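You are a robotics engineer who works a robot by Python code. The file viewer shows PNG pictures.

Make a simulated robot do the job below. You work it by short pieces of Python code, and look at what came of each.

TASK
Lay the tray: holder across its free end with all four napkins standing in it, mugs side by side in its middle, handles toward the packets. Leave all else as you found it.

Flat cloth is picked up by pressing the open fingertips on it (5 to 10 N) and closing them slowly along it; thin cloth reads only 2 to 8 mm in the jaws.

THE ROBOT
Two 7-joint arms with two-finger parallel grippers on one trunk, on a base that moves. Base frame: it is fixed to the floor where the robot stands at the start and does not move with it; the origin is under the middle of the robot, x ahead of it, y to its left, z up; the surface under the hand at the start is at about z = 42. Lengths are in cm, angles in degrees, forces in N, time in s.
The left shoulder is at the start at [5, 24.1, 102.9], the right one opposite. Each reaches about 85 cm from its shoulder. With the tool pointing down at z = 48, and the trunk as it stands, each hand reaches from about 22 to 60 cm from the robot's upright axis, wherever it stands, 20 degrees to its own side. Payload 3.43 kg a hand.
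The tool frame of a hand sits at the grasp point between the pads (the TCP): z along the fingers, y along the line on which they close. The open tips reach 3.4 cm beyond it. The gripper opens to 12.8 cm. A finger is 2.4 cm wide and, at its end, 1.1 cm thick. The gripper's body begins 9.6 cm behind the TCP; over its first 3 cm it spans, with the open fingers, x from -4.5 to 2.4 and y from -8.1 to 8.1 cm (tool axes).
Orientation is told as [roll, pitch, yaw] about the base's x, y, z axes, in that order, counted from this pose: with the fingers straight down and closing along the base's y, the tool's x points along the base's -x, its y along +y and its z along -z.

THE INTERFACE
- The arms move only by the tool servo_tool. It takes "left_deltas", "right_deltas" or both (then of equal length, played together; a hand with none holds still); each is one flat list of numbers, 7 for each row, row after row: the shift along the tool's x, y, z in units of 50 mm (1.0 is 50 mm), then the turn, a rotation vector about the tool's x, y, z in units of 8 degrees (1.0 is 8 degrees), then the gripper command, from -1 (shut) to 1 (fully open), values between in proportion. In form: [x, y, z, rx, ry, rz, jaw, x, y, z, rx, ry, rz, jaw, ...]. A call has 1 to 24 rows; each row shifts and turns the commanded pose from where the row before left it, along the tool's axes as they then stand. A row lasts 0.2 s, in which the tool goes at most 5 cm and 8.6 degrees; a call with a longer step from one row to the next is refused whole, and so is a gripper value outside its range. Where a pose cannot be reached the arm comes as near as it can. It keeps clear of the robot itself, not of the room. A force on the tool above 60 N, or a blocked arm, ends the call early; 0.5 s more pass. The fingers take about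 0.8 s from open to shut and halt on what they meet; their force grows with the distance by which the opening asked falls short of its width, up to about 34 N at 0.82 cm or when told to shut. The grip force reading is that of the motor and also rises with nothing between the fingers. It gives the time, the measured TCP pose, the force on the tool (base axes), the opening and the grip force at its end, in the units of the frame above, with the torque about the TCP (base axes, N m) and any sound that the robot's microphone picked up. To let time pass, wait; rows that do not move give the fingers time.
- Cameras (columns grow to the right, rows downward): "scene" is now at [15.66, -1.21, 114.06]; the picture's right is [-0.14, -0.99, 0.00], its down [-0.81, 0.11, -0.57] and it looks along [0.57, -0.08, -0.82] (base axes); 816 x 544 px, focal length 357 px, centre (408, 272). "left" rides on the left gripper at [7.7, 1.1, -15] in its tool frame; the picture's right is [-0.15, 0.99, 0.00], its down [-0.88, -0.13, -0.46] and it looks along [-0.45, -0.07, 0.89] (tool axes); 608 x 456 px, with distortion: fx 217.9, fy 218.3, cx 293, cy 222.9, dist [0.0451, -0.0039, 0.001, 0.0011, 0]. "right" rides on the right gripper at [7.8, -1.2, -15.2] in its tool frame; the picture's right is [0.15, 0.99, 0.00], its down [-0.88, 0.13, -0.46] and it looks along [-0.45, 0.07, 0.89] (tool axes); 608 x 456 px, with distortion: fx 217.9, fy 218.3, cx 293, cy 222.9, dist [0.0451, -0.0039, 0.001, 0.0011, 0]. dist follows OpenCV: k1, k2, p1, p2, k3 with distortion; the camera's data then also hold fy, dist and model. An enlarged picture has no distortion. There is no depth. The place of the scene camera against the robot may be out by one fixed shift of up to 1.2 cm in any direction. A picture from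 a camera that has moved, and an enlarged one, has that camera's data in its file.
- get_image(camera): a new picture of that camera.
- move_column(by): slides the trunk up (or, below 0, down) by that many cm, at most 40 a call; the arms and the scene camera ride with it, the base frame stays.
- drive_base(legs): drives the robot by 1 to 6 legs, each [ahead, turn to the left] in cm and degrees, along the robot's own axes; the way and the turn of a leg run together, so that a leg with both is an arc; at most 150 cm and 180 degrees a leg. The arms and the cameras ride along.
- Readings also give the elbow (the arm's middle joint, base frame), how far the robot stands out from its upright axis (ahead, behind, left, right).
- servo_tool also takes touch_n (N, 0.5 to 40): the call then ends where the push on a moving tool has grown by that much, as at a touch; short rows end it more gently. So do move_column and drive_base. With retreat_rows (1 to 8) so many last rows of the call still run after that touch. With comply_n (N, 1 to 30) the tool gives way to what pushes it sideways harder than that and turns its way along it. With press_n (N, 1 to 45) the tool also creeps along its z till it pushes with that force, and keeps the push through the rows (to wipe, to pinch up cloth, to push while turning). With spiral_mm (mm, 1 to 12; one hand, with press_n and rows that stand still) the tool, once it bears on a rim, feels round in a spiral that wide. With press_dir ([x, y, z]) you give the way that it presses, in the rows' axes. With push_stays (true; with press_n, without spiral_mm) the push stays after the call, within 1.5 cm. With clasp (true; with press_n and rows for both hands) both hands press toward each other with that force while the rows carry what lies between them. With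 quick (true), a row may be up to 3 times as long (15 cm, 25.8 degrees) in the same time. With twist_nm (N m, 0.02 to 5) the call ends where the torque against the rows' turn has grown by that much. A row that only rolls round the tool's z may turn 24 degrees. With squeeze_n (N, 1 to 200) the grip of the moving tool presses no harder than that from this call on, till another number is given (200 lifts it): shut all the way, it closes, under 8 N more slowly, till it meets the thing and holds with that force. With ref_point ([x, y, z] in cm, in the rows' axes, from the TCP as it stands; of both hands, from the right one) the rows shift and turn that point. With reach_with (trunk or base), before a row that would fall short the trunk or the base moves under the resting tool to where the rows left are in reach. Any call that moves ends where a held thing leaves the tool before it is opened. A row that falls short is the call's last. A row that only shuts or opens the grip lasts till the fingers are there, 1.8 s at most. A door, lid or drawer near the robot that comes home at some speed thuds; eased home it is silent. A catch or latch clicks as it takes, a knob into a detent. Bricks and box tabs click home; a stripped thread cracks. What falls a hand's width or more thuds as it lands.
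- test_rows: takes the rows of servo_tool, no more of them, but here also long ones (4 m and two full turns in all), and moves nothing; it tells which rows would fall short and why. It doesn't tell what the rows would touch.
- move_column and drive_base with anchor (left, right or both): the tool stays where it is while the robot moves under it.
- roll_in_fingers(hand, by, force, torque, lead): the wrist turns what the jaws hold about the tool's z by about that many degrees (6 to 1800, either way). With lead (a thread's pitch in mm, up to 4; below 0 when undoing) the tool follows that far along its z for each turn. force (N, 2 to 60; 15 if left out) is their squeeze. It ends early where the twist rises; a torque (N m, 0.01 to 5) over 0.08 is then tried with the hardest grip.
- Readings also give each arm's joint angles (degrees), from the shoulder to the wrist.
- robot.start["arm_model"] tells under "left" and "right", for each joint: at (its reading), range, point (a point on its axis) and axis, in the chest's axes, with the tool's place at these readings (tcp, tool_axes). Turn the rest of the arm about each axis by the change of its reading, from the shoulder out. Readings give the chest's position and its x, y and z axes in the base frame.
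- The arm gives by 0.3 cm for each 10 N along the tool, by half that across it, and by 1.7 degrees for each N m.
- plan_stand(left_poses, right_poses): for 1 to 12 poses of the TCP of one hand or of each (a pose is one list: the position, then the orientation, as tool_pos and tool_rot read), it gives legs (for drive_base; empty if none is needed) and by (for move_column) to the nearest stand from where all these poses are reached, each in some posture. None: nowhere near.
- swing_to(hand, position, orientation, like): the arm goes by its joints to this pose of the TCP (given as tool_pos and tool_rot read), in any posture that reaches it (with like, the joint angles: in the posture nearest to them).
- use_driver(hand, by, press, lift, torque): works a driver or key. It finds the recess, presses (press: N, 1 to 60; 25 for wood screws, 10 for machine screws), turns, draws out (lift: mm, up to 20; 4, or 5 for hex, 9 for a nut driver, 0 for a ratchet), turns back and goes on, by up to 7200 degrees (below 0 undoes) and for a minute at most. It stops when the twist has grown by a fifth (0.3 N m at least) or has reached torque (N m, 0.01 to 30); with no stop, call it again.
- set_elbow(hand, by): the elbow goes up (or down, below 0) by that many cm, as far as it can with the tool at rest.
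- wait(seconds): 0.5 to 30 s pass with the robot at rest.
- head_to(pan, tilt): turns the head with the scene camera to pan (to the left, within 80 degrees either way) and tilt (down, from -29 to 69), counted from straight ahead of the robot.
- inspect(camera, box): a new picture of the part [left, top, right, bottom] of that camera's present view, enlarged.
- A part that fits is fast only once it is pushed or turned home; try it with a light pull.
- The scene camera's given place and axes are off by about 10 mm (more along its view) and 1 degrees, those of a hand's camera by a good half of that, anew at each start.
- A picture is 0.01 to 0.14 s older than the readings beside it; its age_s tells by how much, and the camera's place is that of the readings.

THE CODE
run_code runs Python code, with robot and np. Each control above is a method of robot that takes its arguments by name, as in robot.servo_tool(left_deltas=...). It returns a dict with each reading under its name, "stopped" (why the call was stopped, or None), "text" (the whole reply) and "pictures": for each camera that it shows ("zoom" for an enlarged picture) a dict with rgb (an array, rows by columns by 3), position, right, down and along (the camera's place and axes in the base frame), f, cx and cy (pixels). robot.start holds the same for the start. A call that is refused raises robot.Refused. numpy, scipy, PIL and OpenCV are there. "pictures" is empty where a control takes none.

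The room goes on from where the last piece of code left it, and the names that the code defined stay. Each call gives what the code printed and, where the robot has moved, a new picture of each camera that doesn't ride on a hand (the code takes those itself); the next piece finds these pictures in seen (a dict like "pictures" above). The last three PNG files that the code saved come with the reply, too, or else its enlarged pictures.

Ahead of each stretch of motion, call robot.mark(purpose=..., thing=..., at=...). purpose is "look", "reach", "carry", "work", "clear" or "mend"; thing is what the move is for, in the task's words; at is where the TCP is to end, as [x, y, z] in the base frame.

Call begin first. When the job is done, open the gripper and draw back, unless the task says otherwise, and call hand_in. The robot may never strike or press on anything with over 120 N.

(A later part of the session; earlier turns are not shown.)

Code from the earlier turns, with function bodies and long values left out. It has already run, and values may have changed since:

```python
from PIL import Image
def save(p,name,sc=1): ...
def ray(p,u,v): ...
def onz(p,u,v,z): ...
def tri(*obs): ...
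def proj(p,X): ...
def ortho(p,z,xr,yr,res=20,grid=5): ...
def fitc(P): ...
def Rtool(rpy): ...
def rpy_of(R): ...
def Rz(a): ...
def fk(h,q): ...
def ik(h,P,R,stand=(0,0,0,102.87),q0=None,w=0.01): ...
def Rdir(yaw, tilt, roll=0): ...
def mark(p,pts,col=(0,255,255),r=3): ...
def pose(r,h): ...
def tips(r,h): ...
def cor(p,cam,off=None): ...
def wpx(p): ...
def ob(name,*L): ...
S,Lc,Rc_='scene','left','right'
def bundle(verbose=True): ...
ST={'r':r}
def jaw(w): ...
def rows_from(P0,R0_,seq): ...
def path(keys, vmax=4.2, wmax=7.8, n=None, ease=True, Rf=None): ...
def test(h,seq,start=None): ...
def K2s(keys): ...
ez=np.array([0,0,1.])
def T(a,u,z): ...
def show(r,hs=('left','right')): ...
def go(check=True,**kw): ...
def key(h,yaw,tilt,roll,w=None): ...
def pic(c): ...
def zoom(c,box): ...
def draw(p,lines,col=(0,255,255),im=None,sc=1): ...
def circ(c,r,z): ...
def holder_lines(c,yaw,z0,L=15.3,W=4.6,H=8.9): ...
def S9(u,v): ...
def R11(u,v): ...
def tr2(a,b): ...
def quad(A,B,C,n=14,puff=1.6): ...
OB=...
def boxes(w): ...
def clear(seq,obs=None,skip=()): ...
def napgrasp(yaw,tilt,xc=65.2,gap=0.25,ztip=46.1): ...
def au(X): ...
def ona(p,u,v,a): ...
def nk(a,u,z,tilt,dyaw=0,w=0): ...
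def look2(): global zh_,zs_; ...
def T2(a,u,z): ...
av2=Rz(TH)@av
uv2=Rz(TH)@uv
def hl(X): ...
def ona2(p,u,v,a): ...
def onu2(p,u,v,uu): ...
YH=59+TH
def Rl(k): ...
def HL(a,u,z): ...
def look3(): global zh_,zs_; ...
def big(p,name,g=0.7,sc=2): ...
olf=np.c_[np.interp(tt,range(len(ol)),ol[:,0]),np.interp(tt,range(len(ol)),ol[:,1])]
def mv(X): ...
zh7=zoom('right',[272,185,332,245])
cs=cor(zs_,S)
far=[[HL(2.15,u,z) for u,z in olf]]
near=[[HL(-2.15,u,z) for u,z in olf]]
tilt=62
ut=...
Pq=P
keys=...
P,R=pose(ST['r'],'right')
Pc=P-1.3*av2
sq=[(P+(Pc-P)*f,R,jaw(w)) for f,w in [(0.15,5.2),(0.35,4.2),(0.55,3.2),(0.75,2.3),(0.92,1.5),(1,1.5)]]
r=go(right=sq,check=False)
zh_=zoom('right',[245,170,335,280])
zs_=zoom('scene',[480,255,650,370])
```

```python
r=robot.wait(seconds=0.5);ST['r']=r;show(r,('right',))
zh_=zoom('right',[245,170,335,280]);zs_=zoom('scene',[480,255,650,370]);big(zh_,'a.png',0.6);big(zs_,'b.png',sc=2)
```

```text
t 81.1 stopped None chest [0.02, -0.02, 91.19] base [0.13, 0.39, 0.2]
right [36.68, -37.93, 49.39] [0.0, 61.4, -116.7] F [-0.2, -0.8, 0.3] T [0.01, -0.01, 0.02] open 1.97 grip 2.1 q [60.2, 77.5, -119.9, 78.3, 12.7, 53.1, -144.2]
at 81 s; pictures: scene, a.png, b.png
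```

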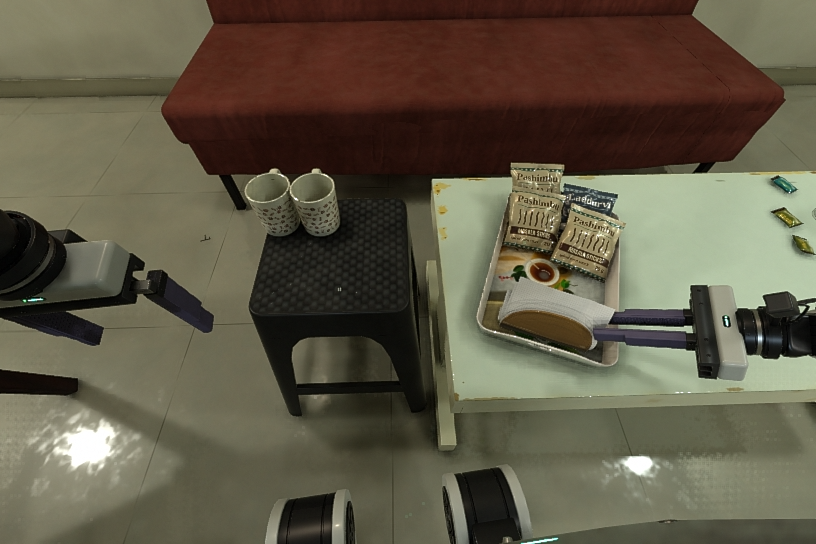

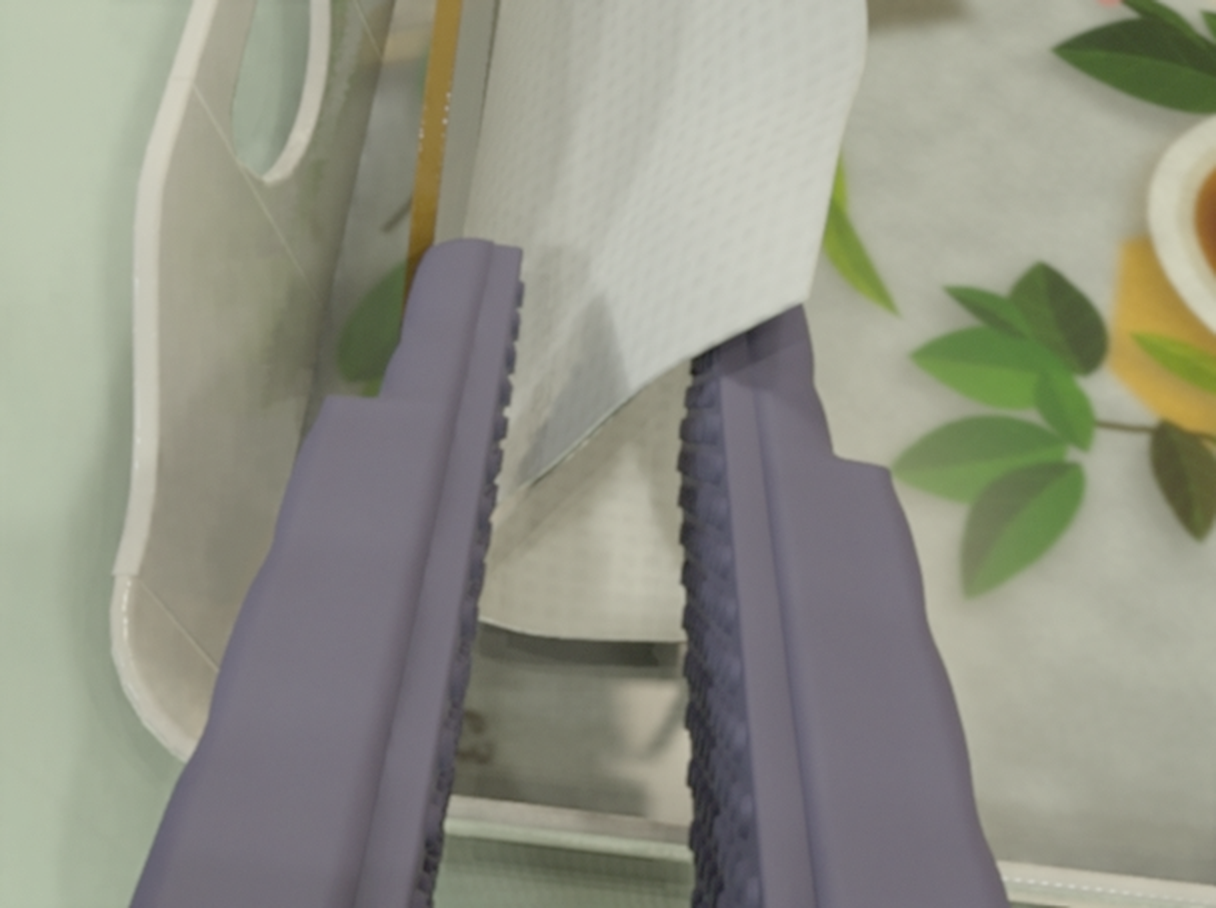

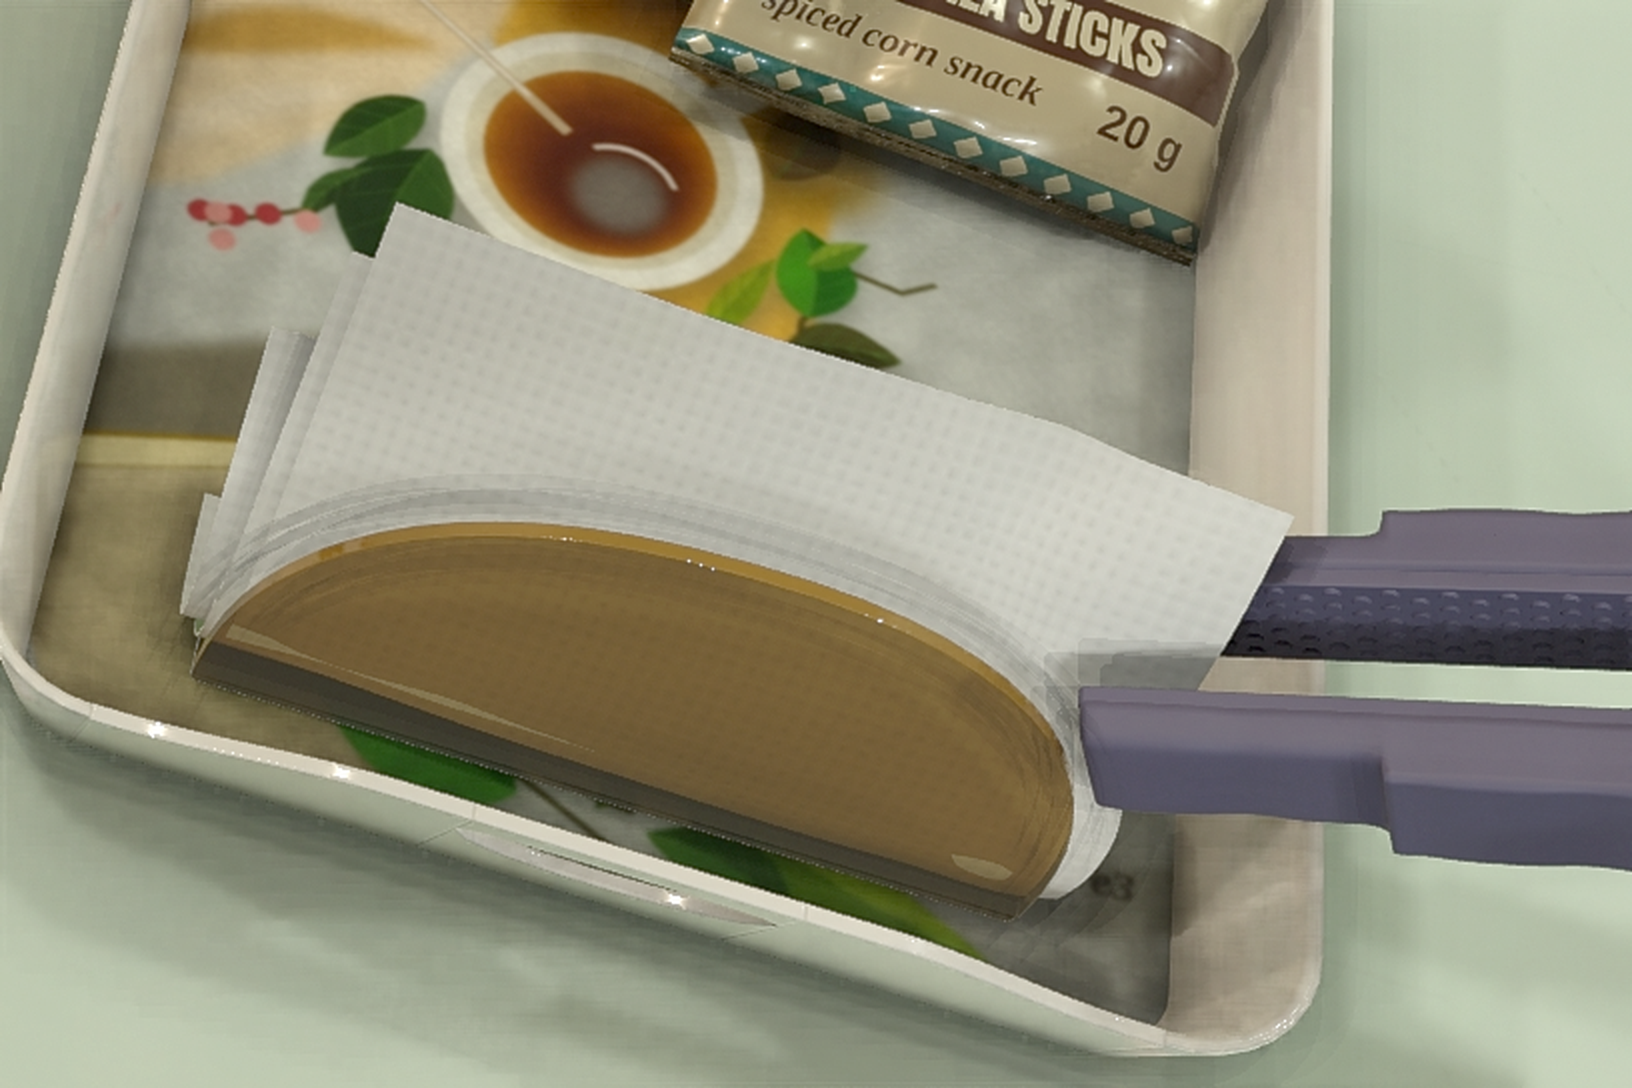

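```python
P,R=pose(ST['r'],'right')
P1=P+0.6*uv2+0.15*ez
r=go(right=[(P,R,jaw(1.4)),((P+P1)/2,R,jaw(1.4)),(P1,R,jaw(1.4)),(P1,R,-1)],squeeze_n=20,check=False)
print(hl(pose(r,'right')[0]))
zh_=zoom('right',[245,170,335,280]);zs_=zoom('scene',[480,255,650,370]);big(zh_,'a.png',0.6);big(zs_,'b.png',sc=2)
```

```text
t 83.3 stopped None chest [0.02, -0.02, 91.19] base [0.13, 0.39, 0.2]
right [37.0, -37.55, 49.41] [0.0, 61.4, -116.7] F [-0.2, -0.1, 0.3] T [0.03, 0.0, 0.01] open 0.36 grip 14.7 q [60.5, 77.5, -119.7, 79.0, 12.4, 52.2, -143.8]
["right joints allow a turn about the tool's z of: [320.0, -30.0]"]
[ 0.13 -9.21  7.31]
at 83 s; pictures: scene, a.png, b.png
```

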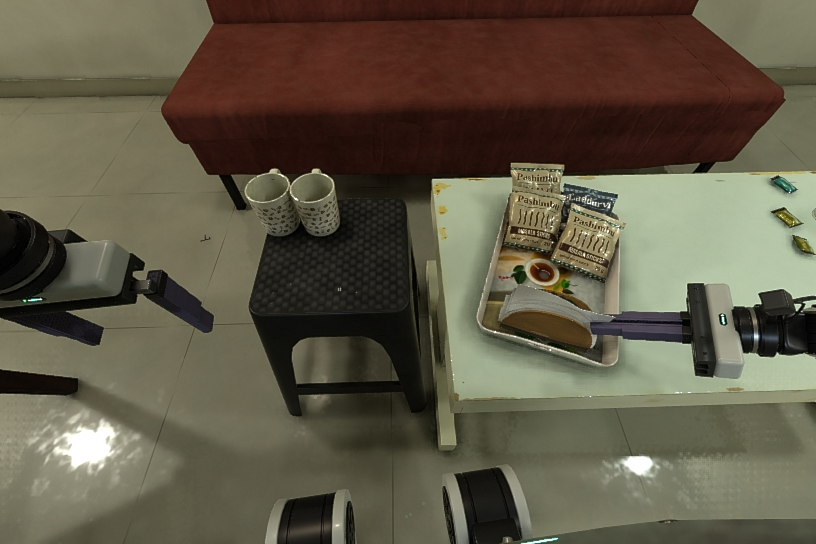

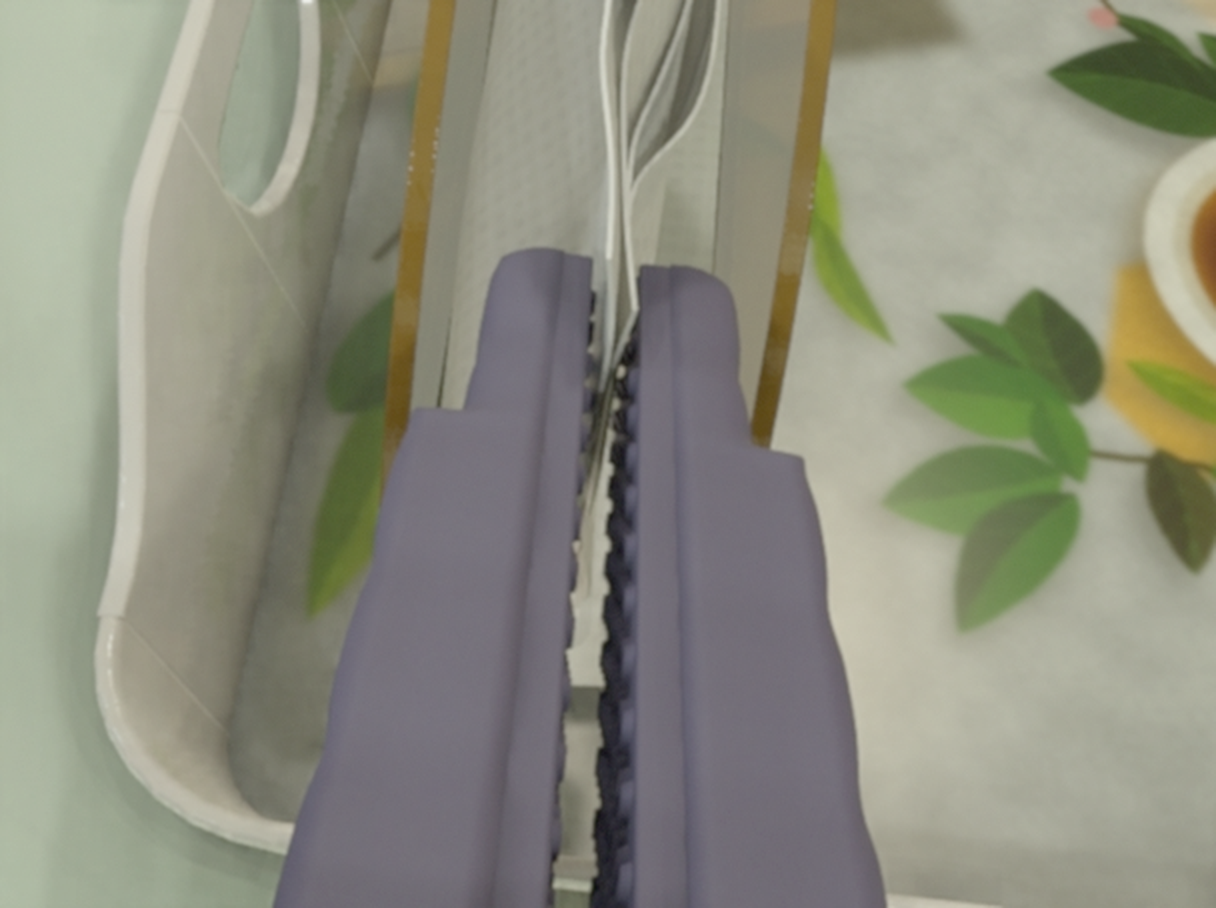

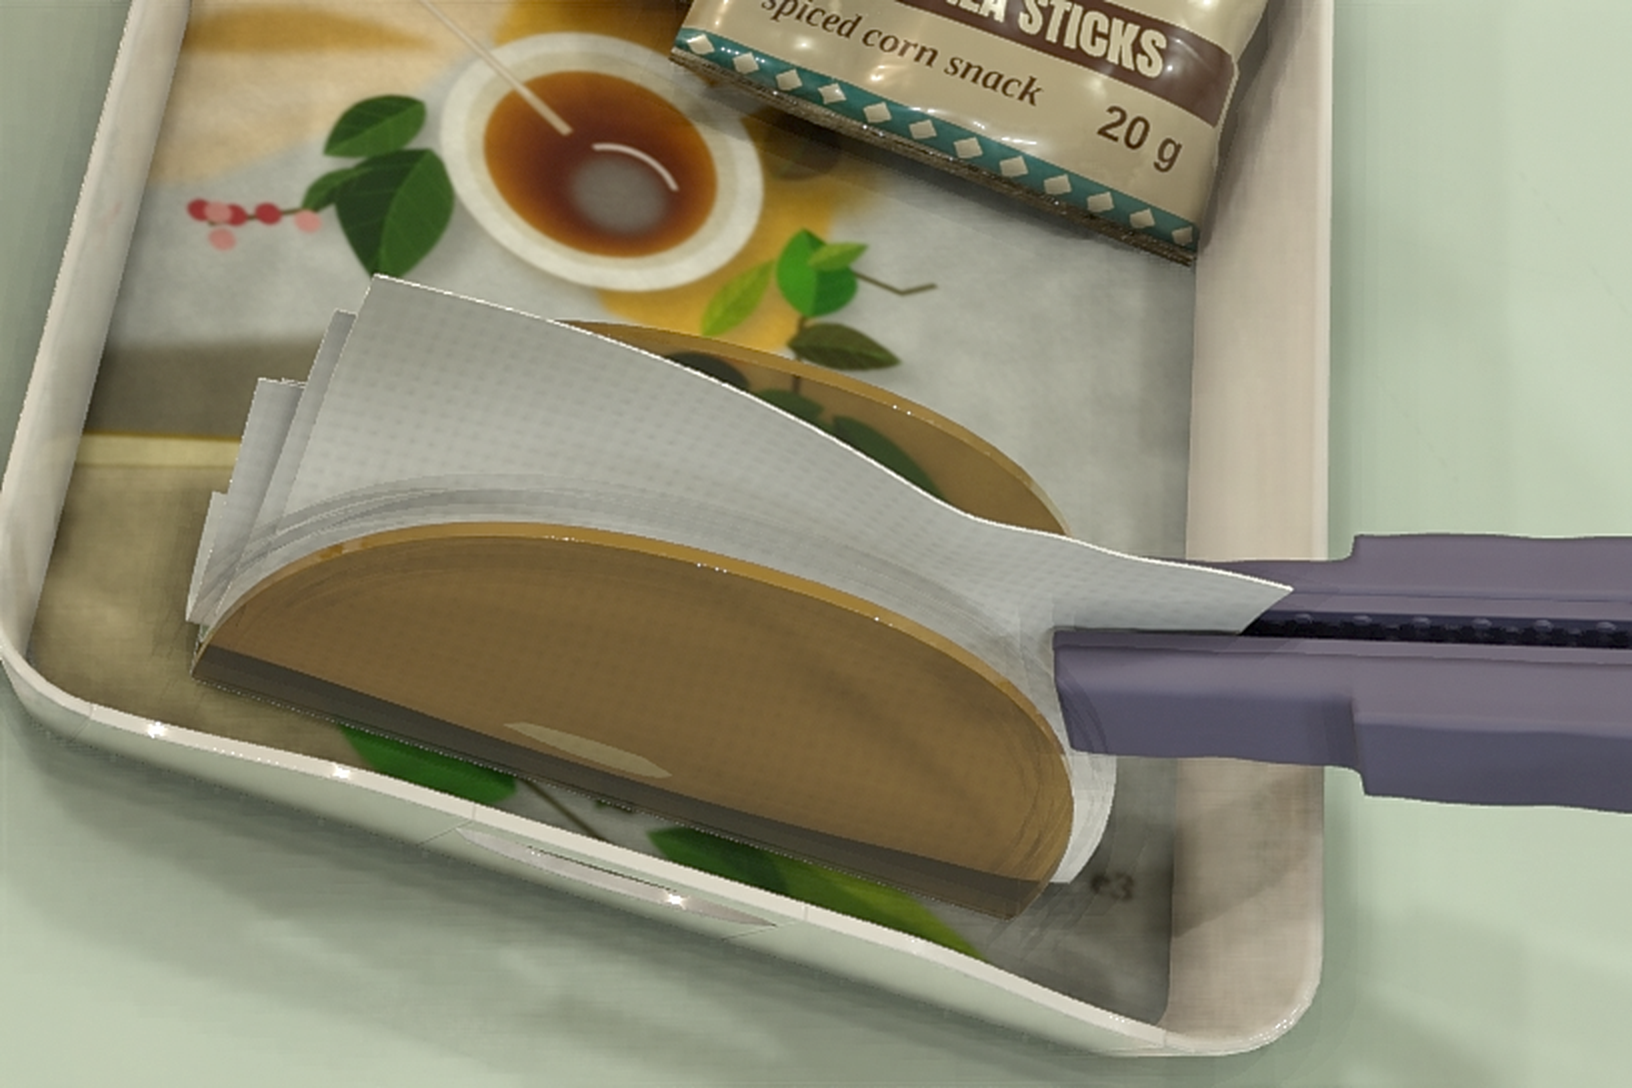

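```python
robot.mark(purpose='mend',thing='napkins',at=[round(float(x),1) for x in HL(0,-7,22)])
P,R=pose(ST['r'],'right')
keys=[list(P)+[YH,61.4,0,0],list(HL(0.1,-9.0,12))+[YH,54,0,0],list(HL(0.1,-7.0,22))+[YH,30,0,0]]
sq=path(keys,vmax=2,wmax=4,Rf=Rl);print(len(sq))
r=go(right=sq)
zh_=zoom('right',[245,110,345,240]);zs_=zoom('scene',[480,225,690,375]);big(zh_,'a.png',0.7);big(zs_,'b.png',sc=2)
```

```text
11
t 86.2 stopped None chest [0.02, -0.02, 91.19] base [0.13, 0.39, 0.2]
right [37.78, -35.52, 64.15] [0.0, 30.4, -116.4] F [-0.1, 0.1, 0.0] T [0.0, -0.02, 0.02] open 0.35 grip 20.7 q [81.6, 94.4, -95.0, 115.5, -71.3, 56.5, -51.5]
["right joints allow a turn about the tool's z of: [220.0, -120.0]"]
at 86 s; pictures: scene, a.png, b.png
```

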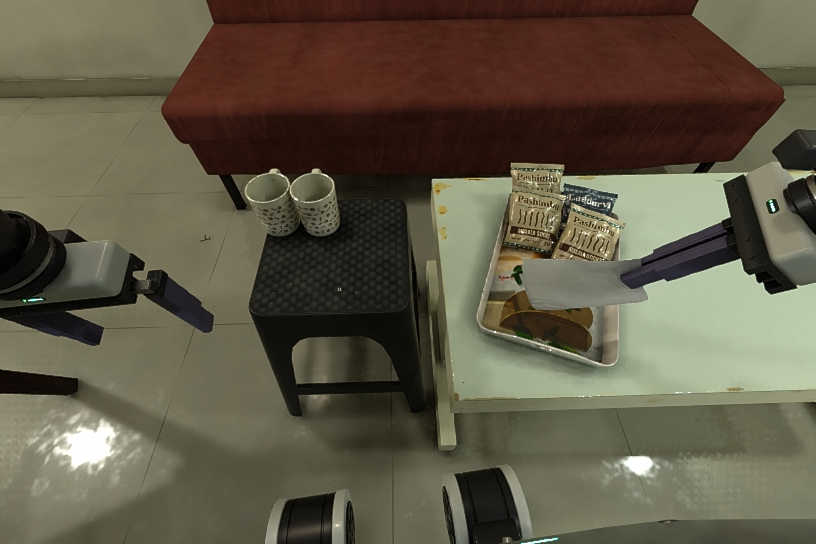

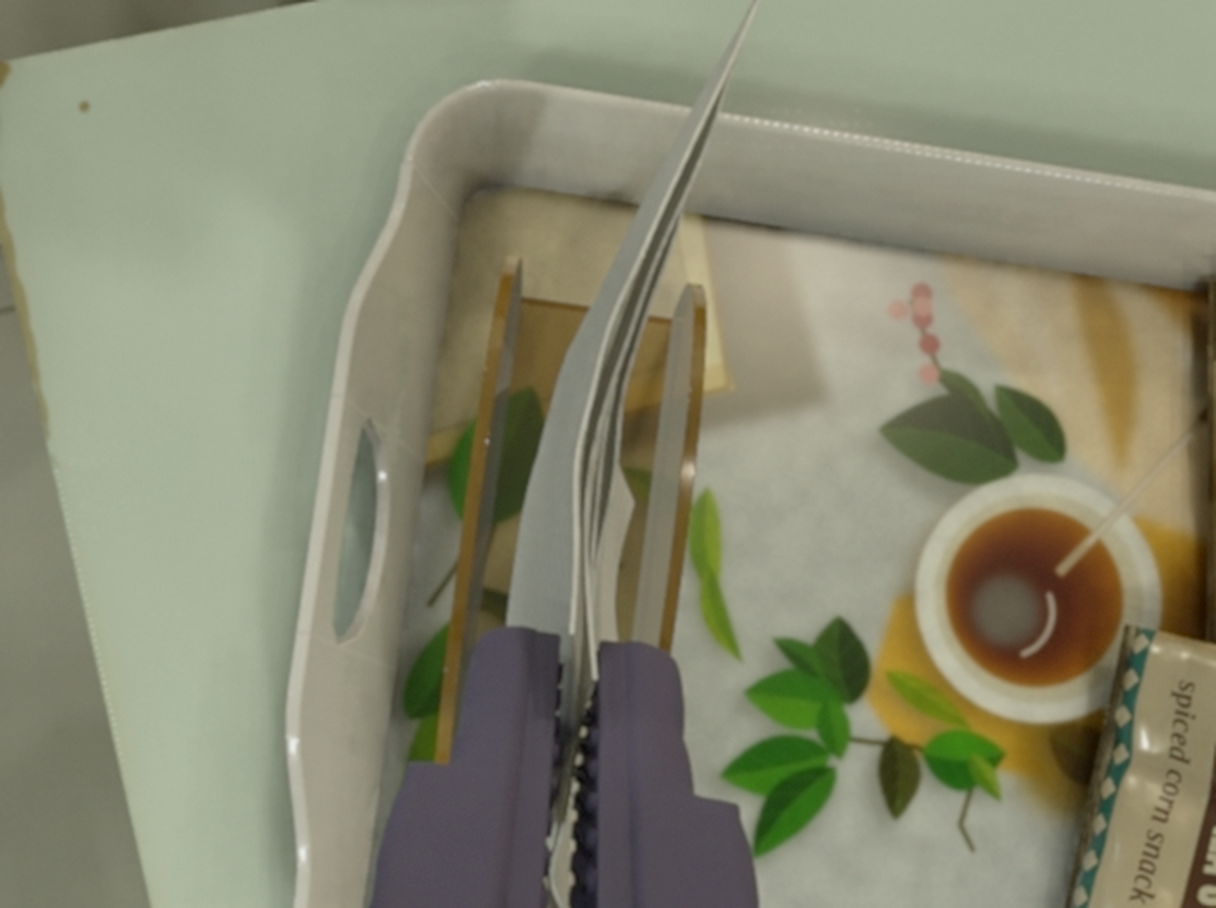

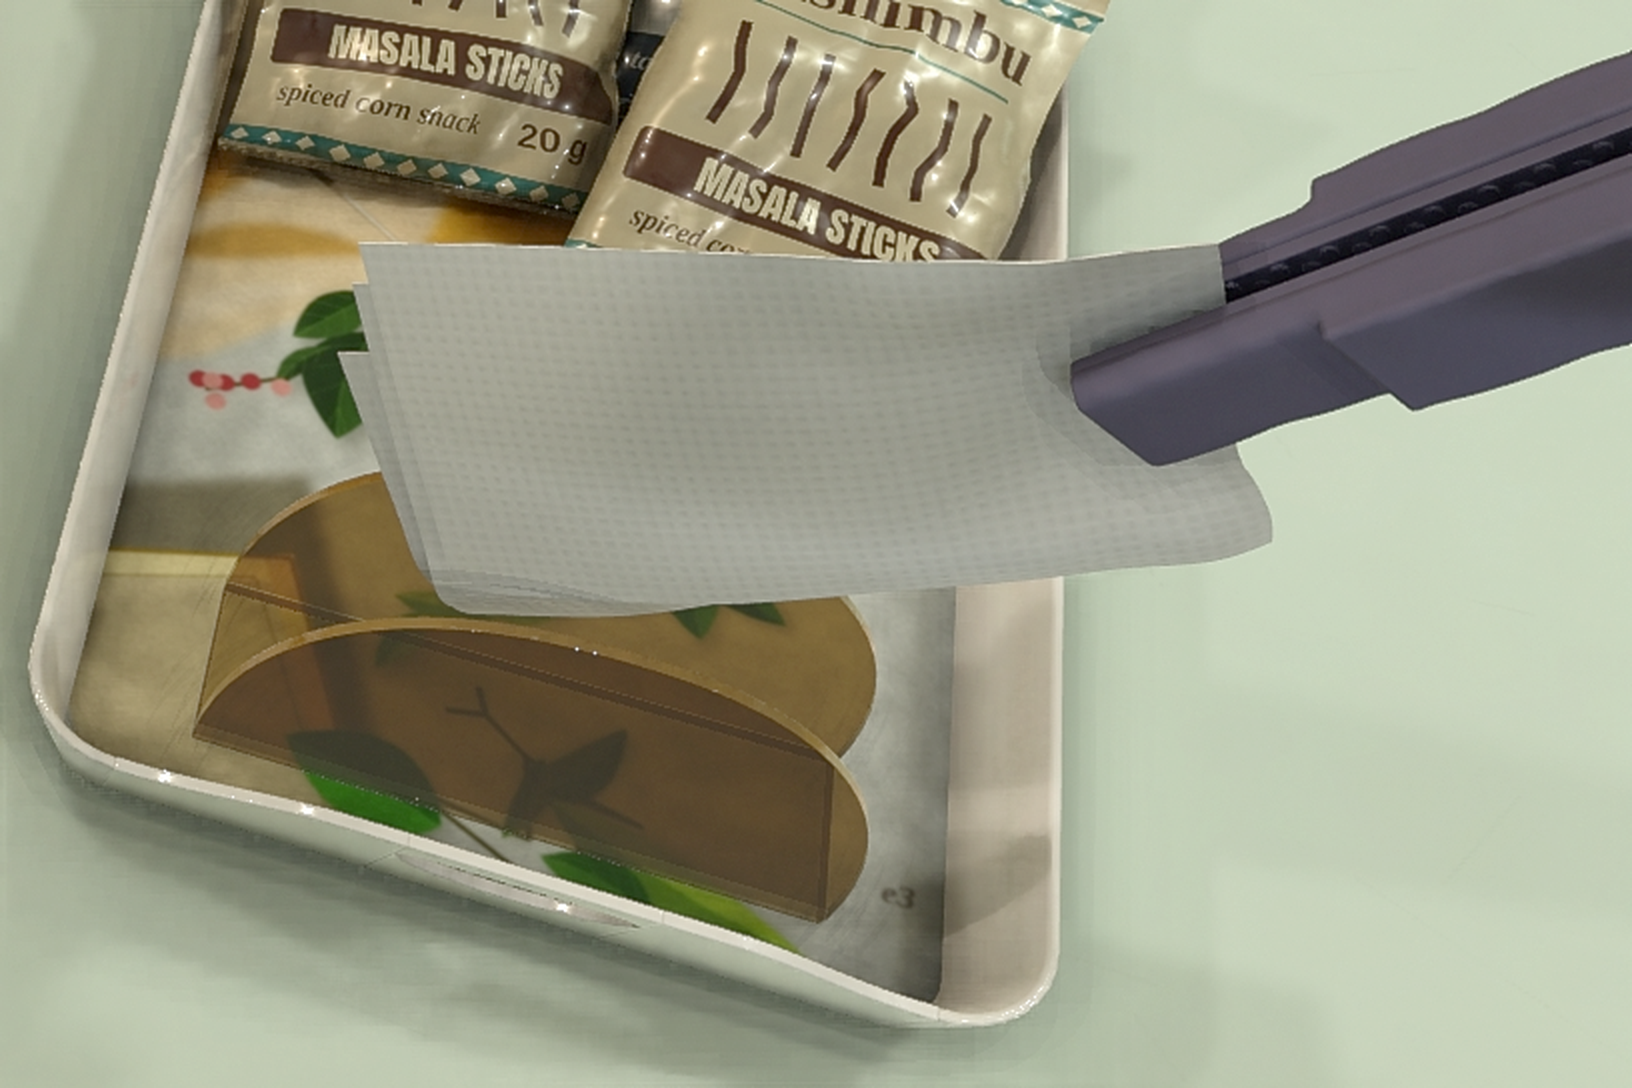

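```python
ch=cor(zh_,Rc_);cs=cor(zs_,S)
print('n1 TL',[(hl(X),e) for X,e in [tri((cs,180,121),(ch,379,-4))]])
for z in (3,4,5): print('flap corner',hl(onz(ch,316.5,251.5,42.1+z)))
robot.mark(purpose='mend',thing='napkins',at=[round(float(x),1) for x in HL(-1.3,-9.55,7.7)])
P,R=pose(ST['r'],'right')
keys=[list(P)+[YH,30.4,0,0],list(HL(-1.5,-8.2,17.5))+[YH+1,43,-10,0],list(HL(-1.5,-9.3,11.6))+[YH+1,60,-12,0]]
sq=path(keys,vmax=1.6,wmax=4,Rf=Rl);print(len(sq),clear(sq,skip=('stool','mugs')))
r=go(right=sq)
print(hl(pose(r,'right')[0]))
zh_=zoom('right',[245,105,345,240]);zs_=zoom('scene',[480,255,650,370]);big(zh_,'a.png',0.7);big(zs_,'b.png',sc=2)
```

```text
n1 TL [(array([ 1.67,  7.81, 15.49]), [0.2, 0.2])]
flap corner [1.3  1.99 3.  ]
flap corner [1.24 1.73 4.  ]
flap corner [1.18 1.47 5.  ]
10 {'packets': (15.96, 'tip+1', 9), 'rim': (4.57, 'tip-1', 9), 'table': (8.79, 'tip-1', 9), 'holder': (2.31, 'tip-1', 9)}
t 88.7 stopped None chest [0.04, -0.02, 91.05] base [0.13, 0.39, 0.2]
right [35.42, -37.1, 53.8] [22.5, 57.6, -95.7] F [0.0, 0.2, -0.2] T [-0.03, 0.03, -0.01] open 0.35 grip 20.9 q [81.9, 89.3, -135.0, 94.6, 6.4, 42.6, -150.9]
["right joints allow a turn about the tool's z of: [320.0, -20.0]"]
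[-1.48 -9.51 11.7 ]
at 89 s; pictures: scene, a.png, b.png
```

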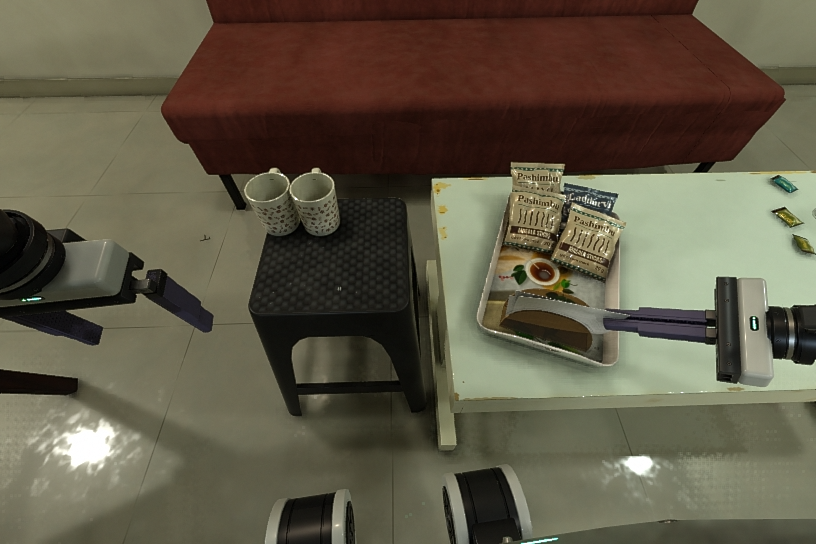

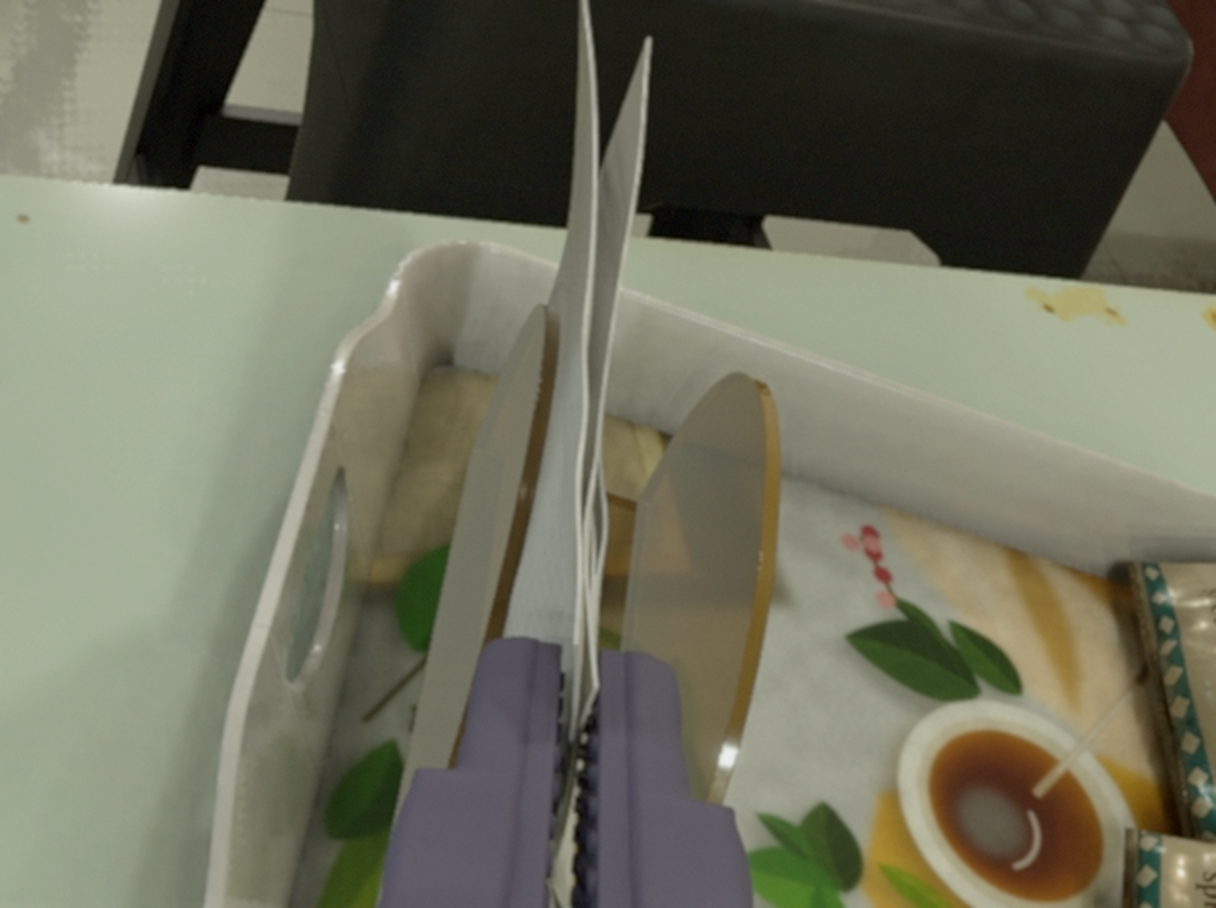

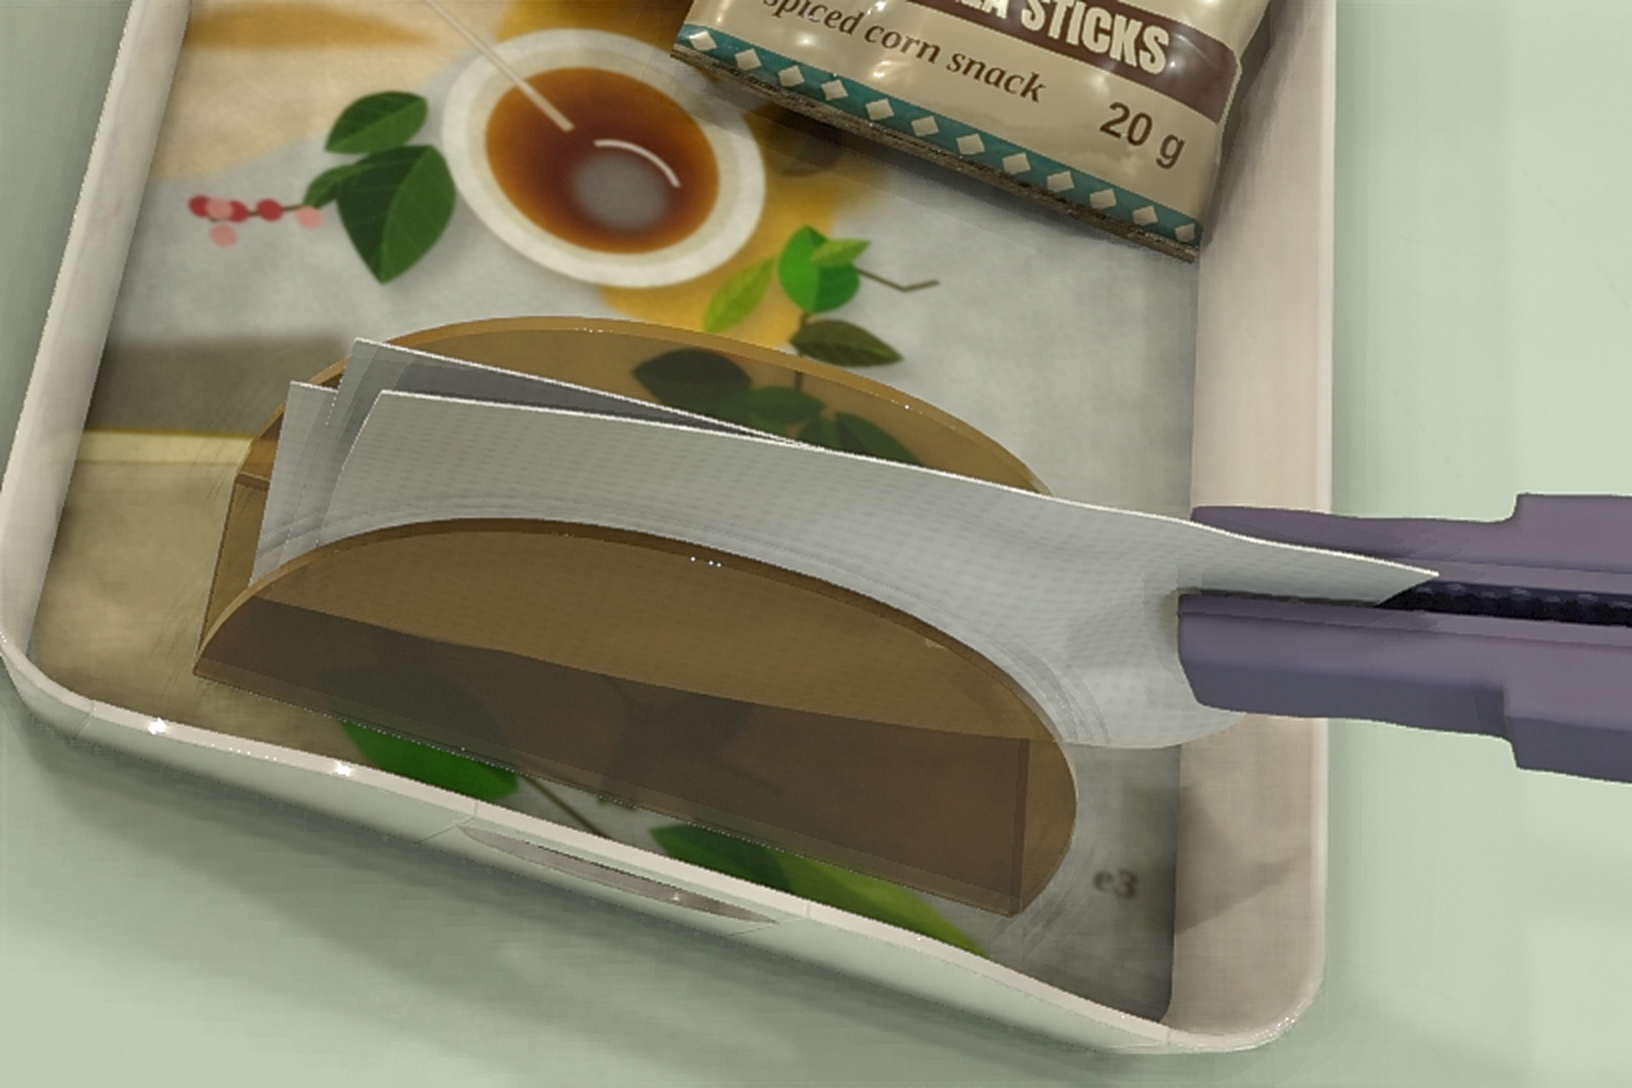

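```python
P,R=pose(ST['r'],'right')
keys=[list(P)+[YH+1,60,-12,0],list(HL(-1.45,-9.45,7.85))+[YH+0.5,61.5,-9,0]]
sq=path(keys,vmax=0.55,wmax=4,Rf=Rl);print(len(sq),clear(sq,skip=('stool','mugs')),clear([(sq[-1][0]-av2*w/2,sq[-1][1],jaw(w)) for w in (0.5,1,1.5,2)],skip=('stool','mugs')))
r=go(right=sq)
print(hl(pose(r,'right')[0]))
zh_=zoom('right',[245,105,345,240]);zs_=zoom('scene',[480,255,650,370]);big(zh_,'a.png',0.7);big(zs_,'b.png',sc=2)
```

```text
9 {'packets': (14.34, 'fing+1', 8), 'rim': (2.8, 'tip-1', 8), 'table': (5.14, 'tip-1', 8), 'holder': (0.29, 'tip-1', 8)} {'packets': (14.36, 'fing+1', 0), 'rim': (0.81, 'tip-1', 3), 'table': (4.99, 'tip-1', 3), 'holder': (0.28, 'tip-1', 0)}
t 91.0 stopped None chest [-0.02, -0.09, 90.98] base [0.13, 0.39, 0.2]
right [35.65, -36.97, 49.88] [18.3, 60.1, -100.3] F [-0.3, 0.6, -0.5] T [0.0, 0.0, 0.01] open 0.35 grip 21.1 q [66.2, 81.2, -127.5, 86.3, 18.9, 47.6, -159.1]
["right joints allow a turn about the tool's z of: [330.0, -10.0]"]
[-1.33 -9.29  7.78]
at 91 s; pictures: scene, a.png, b.png
```

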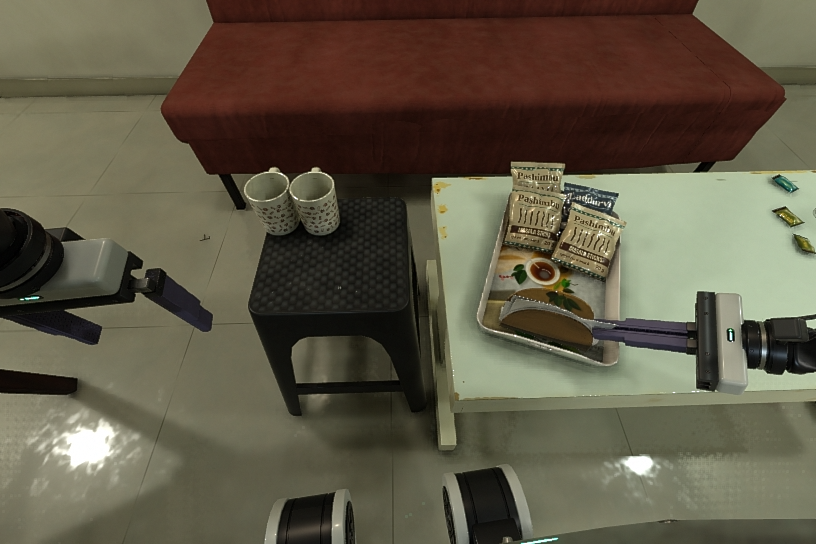

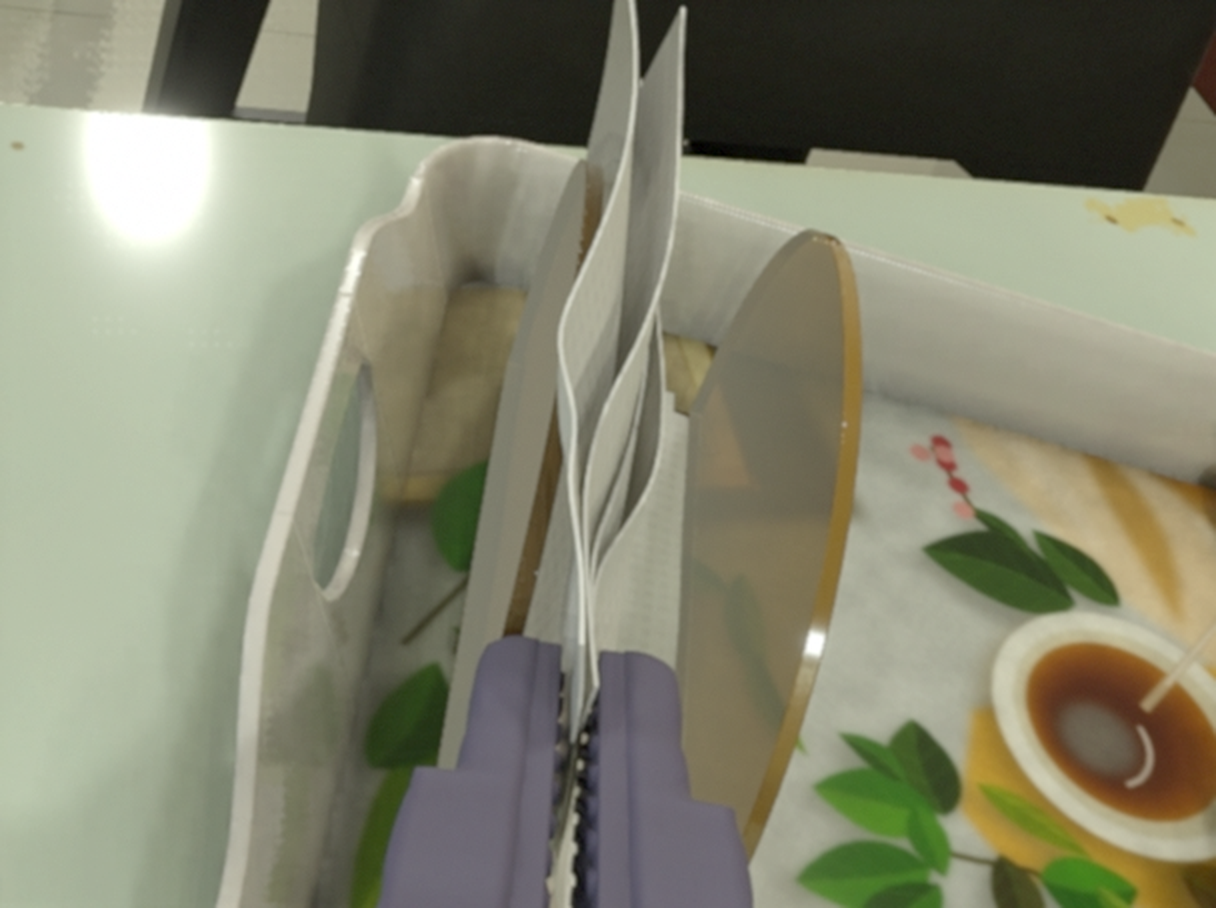

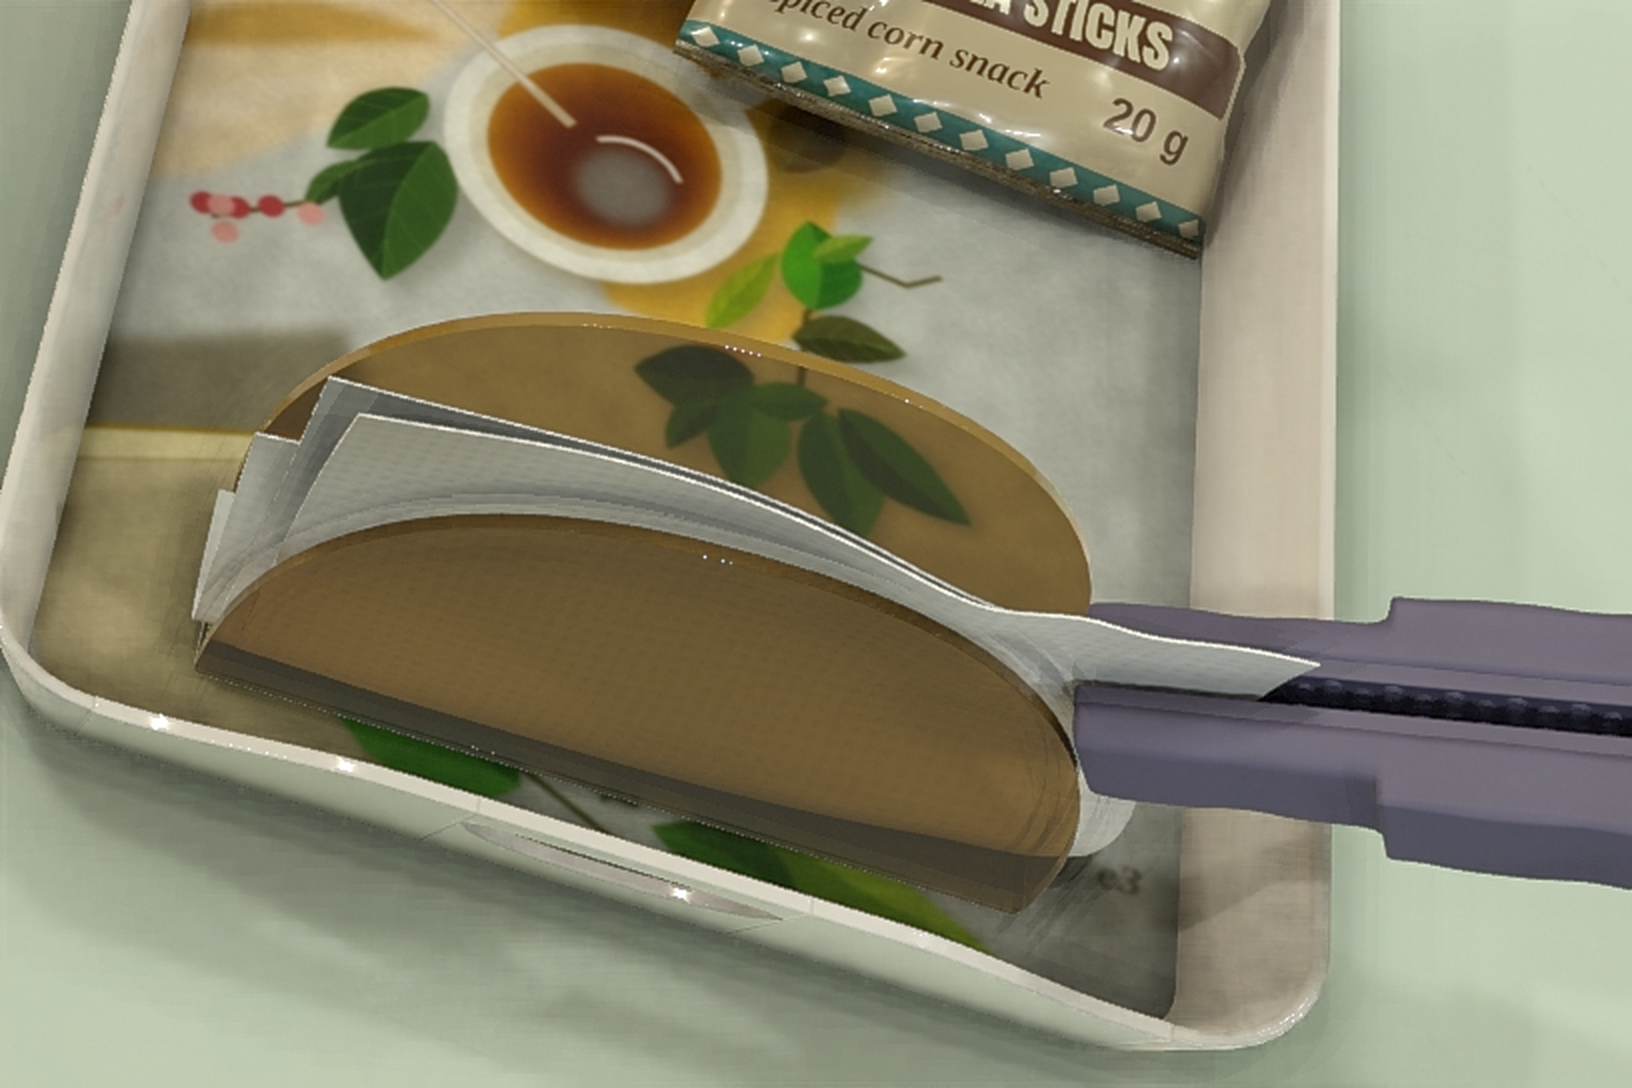

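```python
r=ST['r']
print({k:v for k,v in r.items() if k not in ('pictures','text')})
p=pic('right'); save(p,'r.png',2)
s=pic('scene'); save(s,'s.png',1.5)
```

```text
{'stopped': None, 't': 91.0, 'left_tool_pos': [40.11, 28.95, 61.98], 'left_tool_rot': [0.0, -8.1, -0.2], 'left_ft_force': [-0.3, 0.6, 0.3], 'left_torque': [-0.02, 0.01, 0.03], 'left_opening': 12.81, 'left_gripper_force': 0.0, 'left_joint angles': [43.5, 62.6, -47.5, 123.2, 66.8, -94.9, 50.4], 'left_elbow': [16.49, 51.1, 80.81], 'right_tool_pos': [35.65, -36.97, 49.88], 'right_tool_rot': [18.3, 60.1, -100.3], 'right_ft_force': [-0.3, 0.6, -0.5], 'right_torque': [0.0, 0.0, 0.01], 'right_opening': 0.35, 'right_gripper_force': 21.1, 'right_joint angles': [66.2, 81.2, -127.5, 86.3, 18.9, 47.6, -159.1], 'right_elbow': [10.21, -54.46, 87.11], "right joints allow a turn about the tool's z of": [330.0, -10.0], 'trunk travel left (down, up)': [-8.4, 31.7], 'robot x, y, heading': [0.13, 0.39, 0.2], 'stands out': [43.1, 28.0, 58.1, 60.5], 'chest position': [-0.02, -0.09, 90.98], 'chest axes': [[1.0, 0.0, 0.0], [0.0, 1.0, 0.0], [0.0, 0.0, 1.0]], 'head pan, tilt': [-8.0, 55.2]}
at 91 s; pictures: r.png, s.png
```

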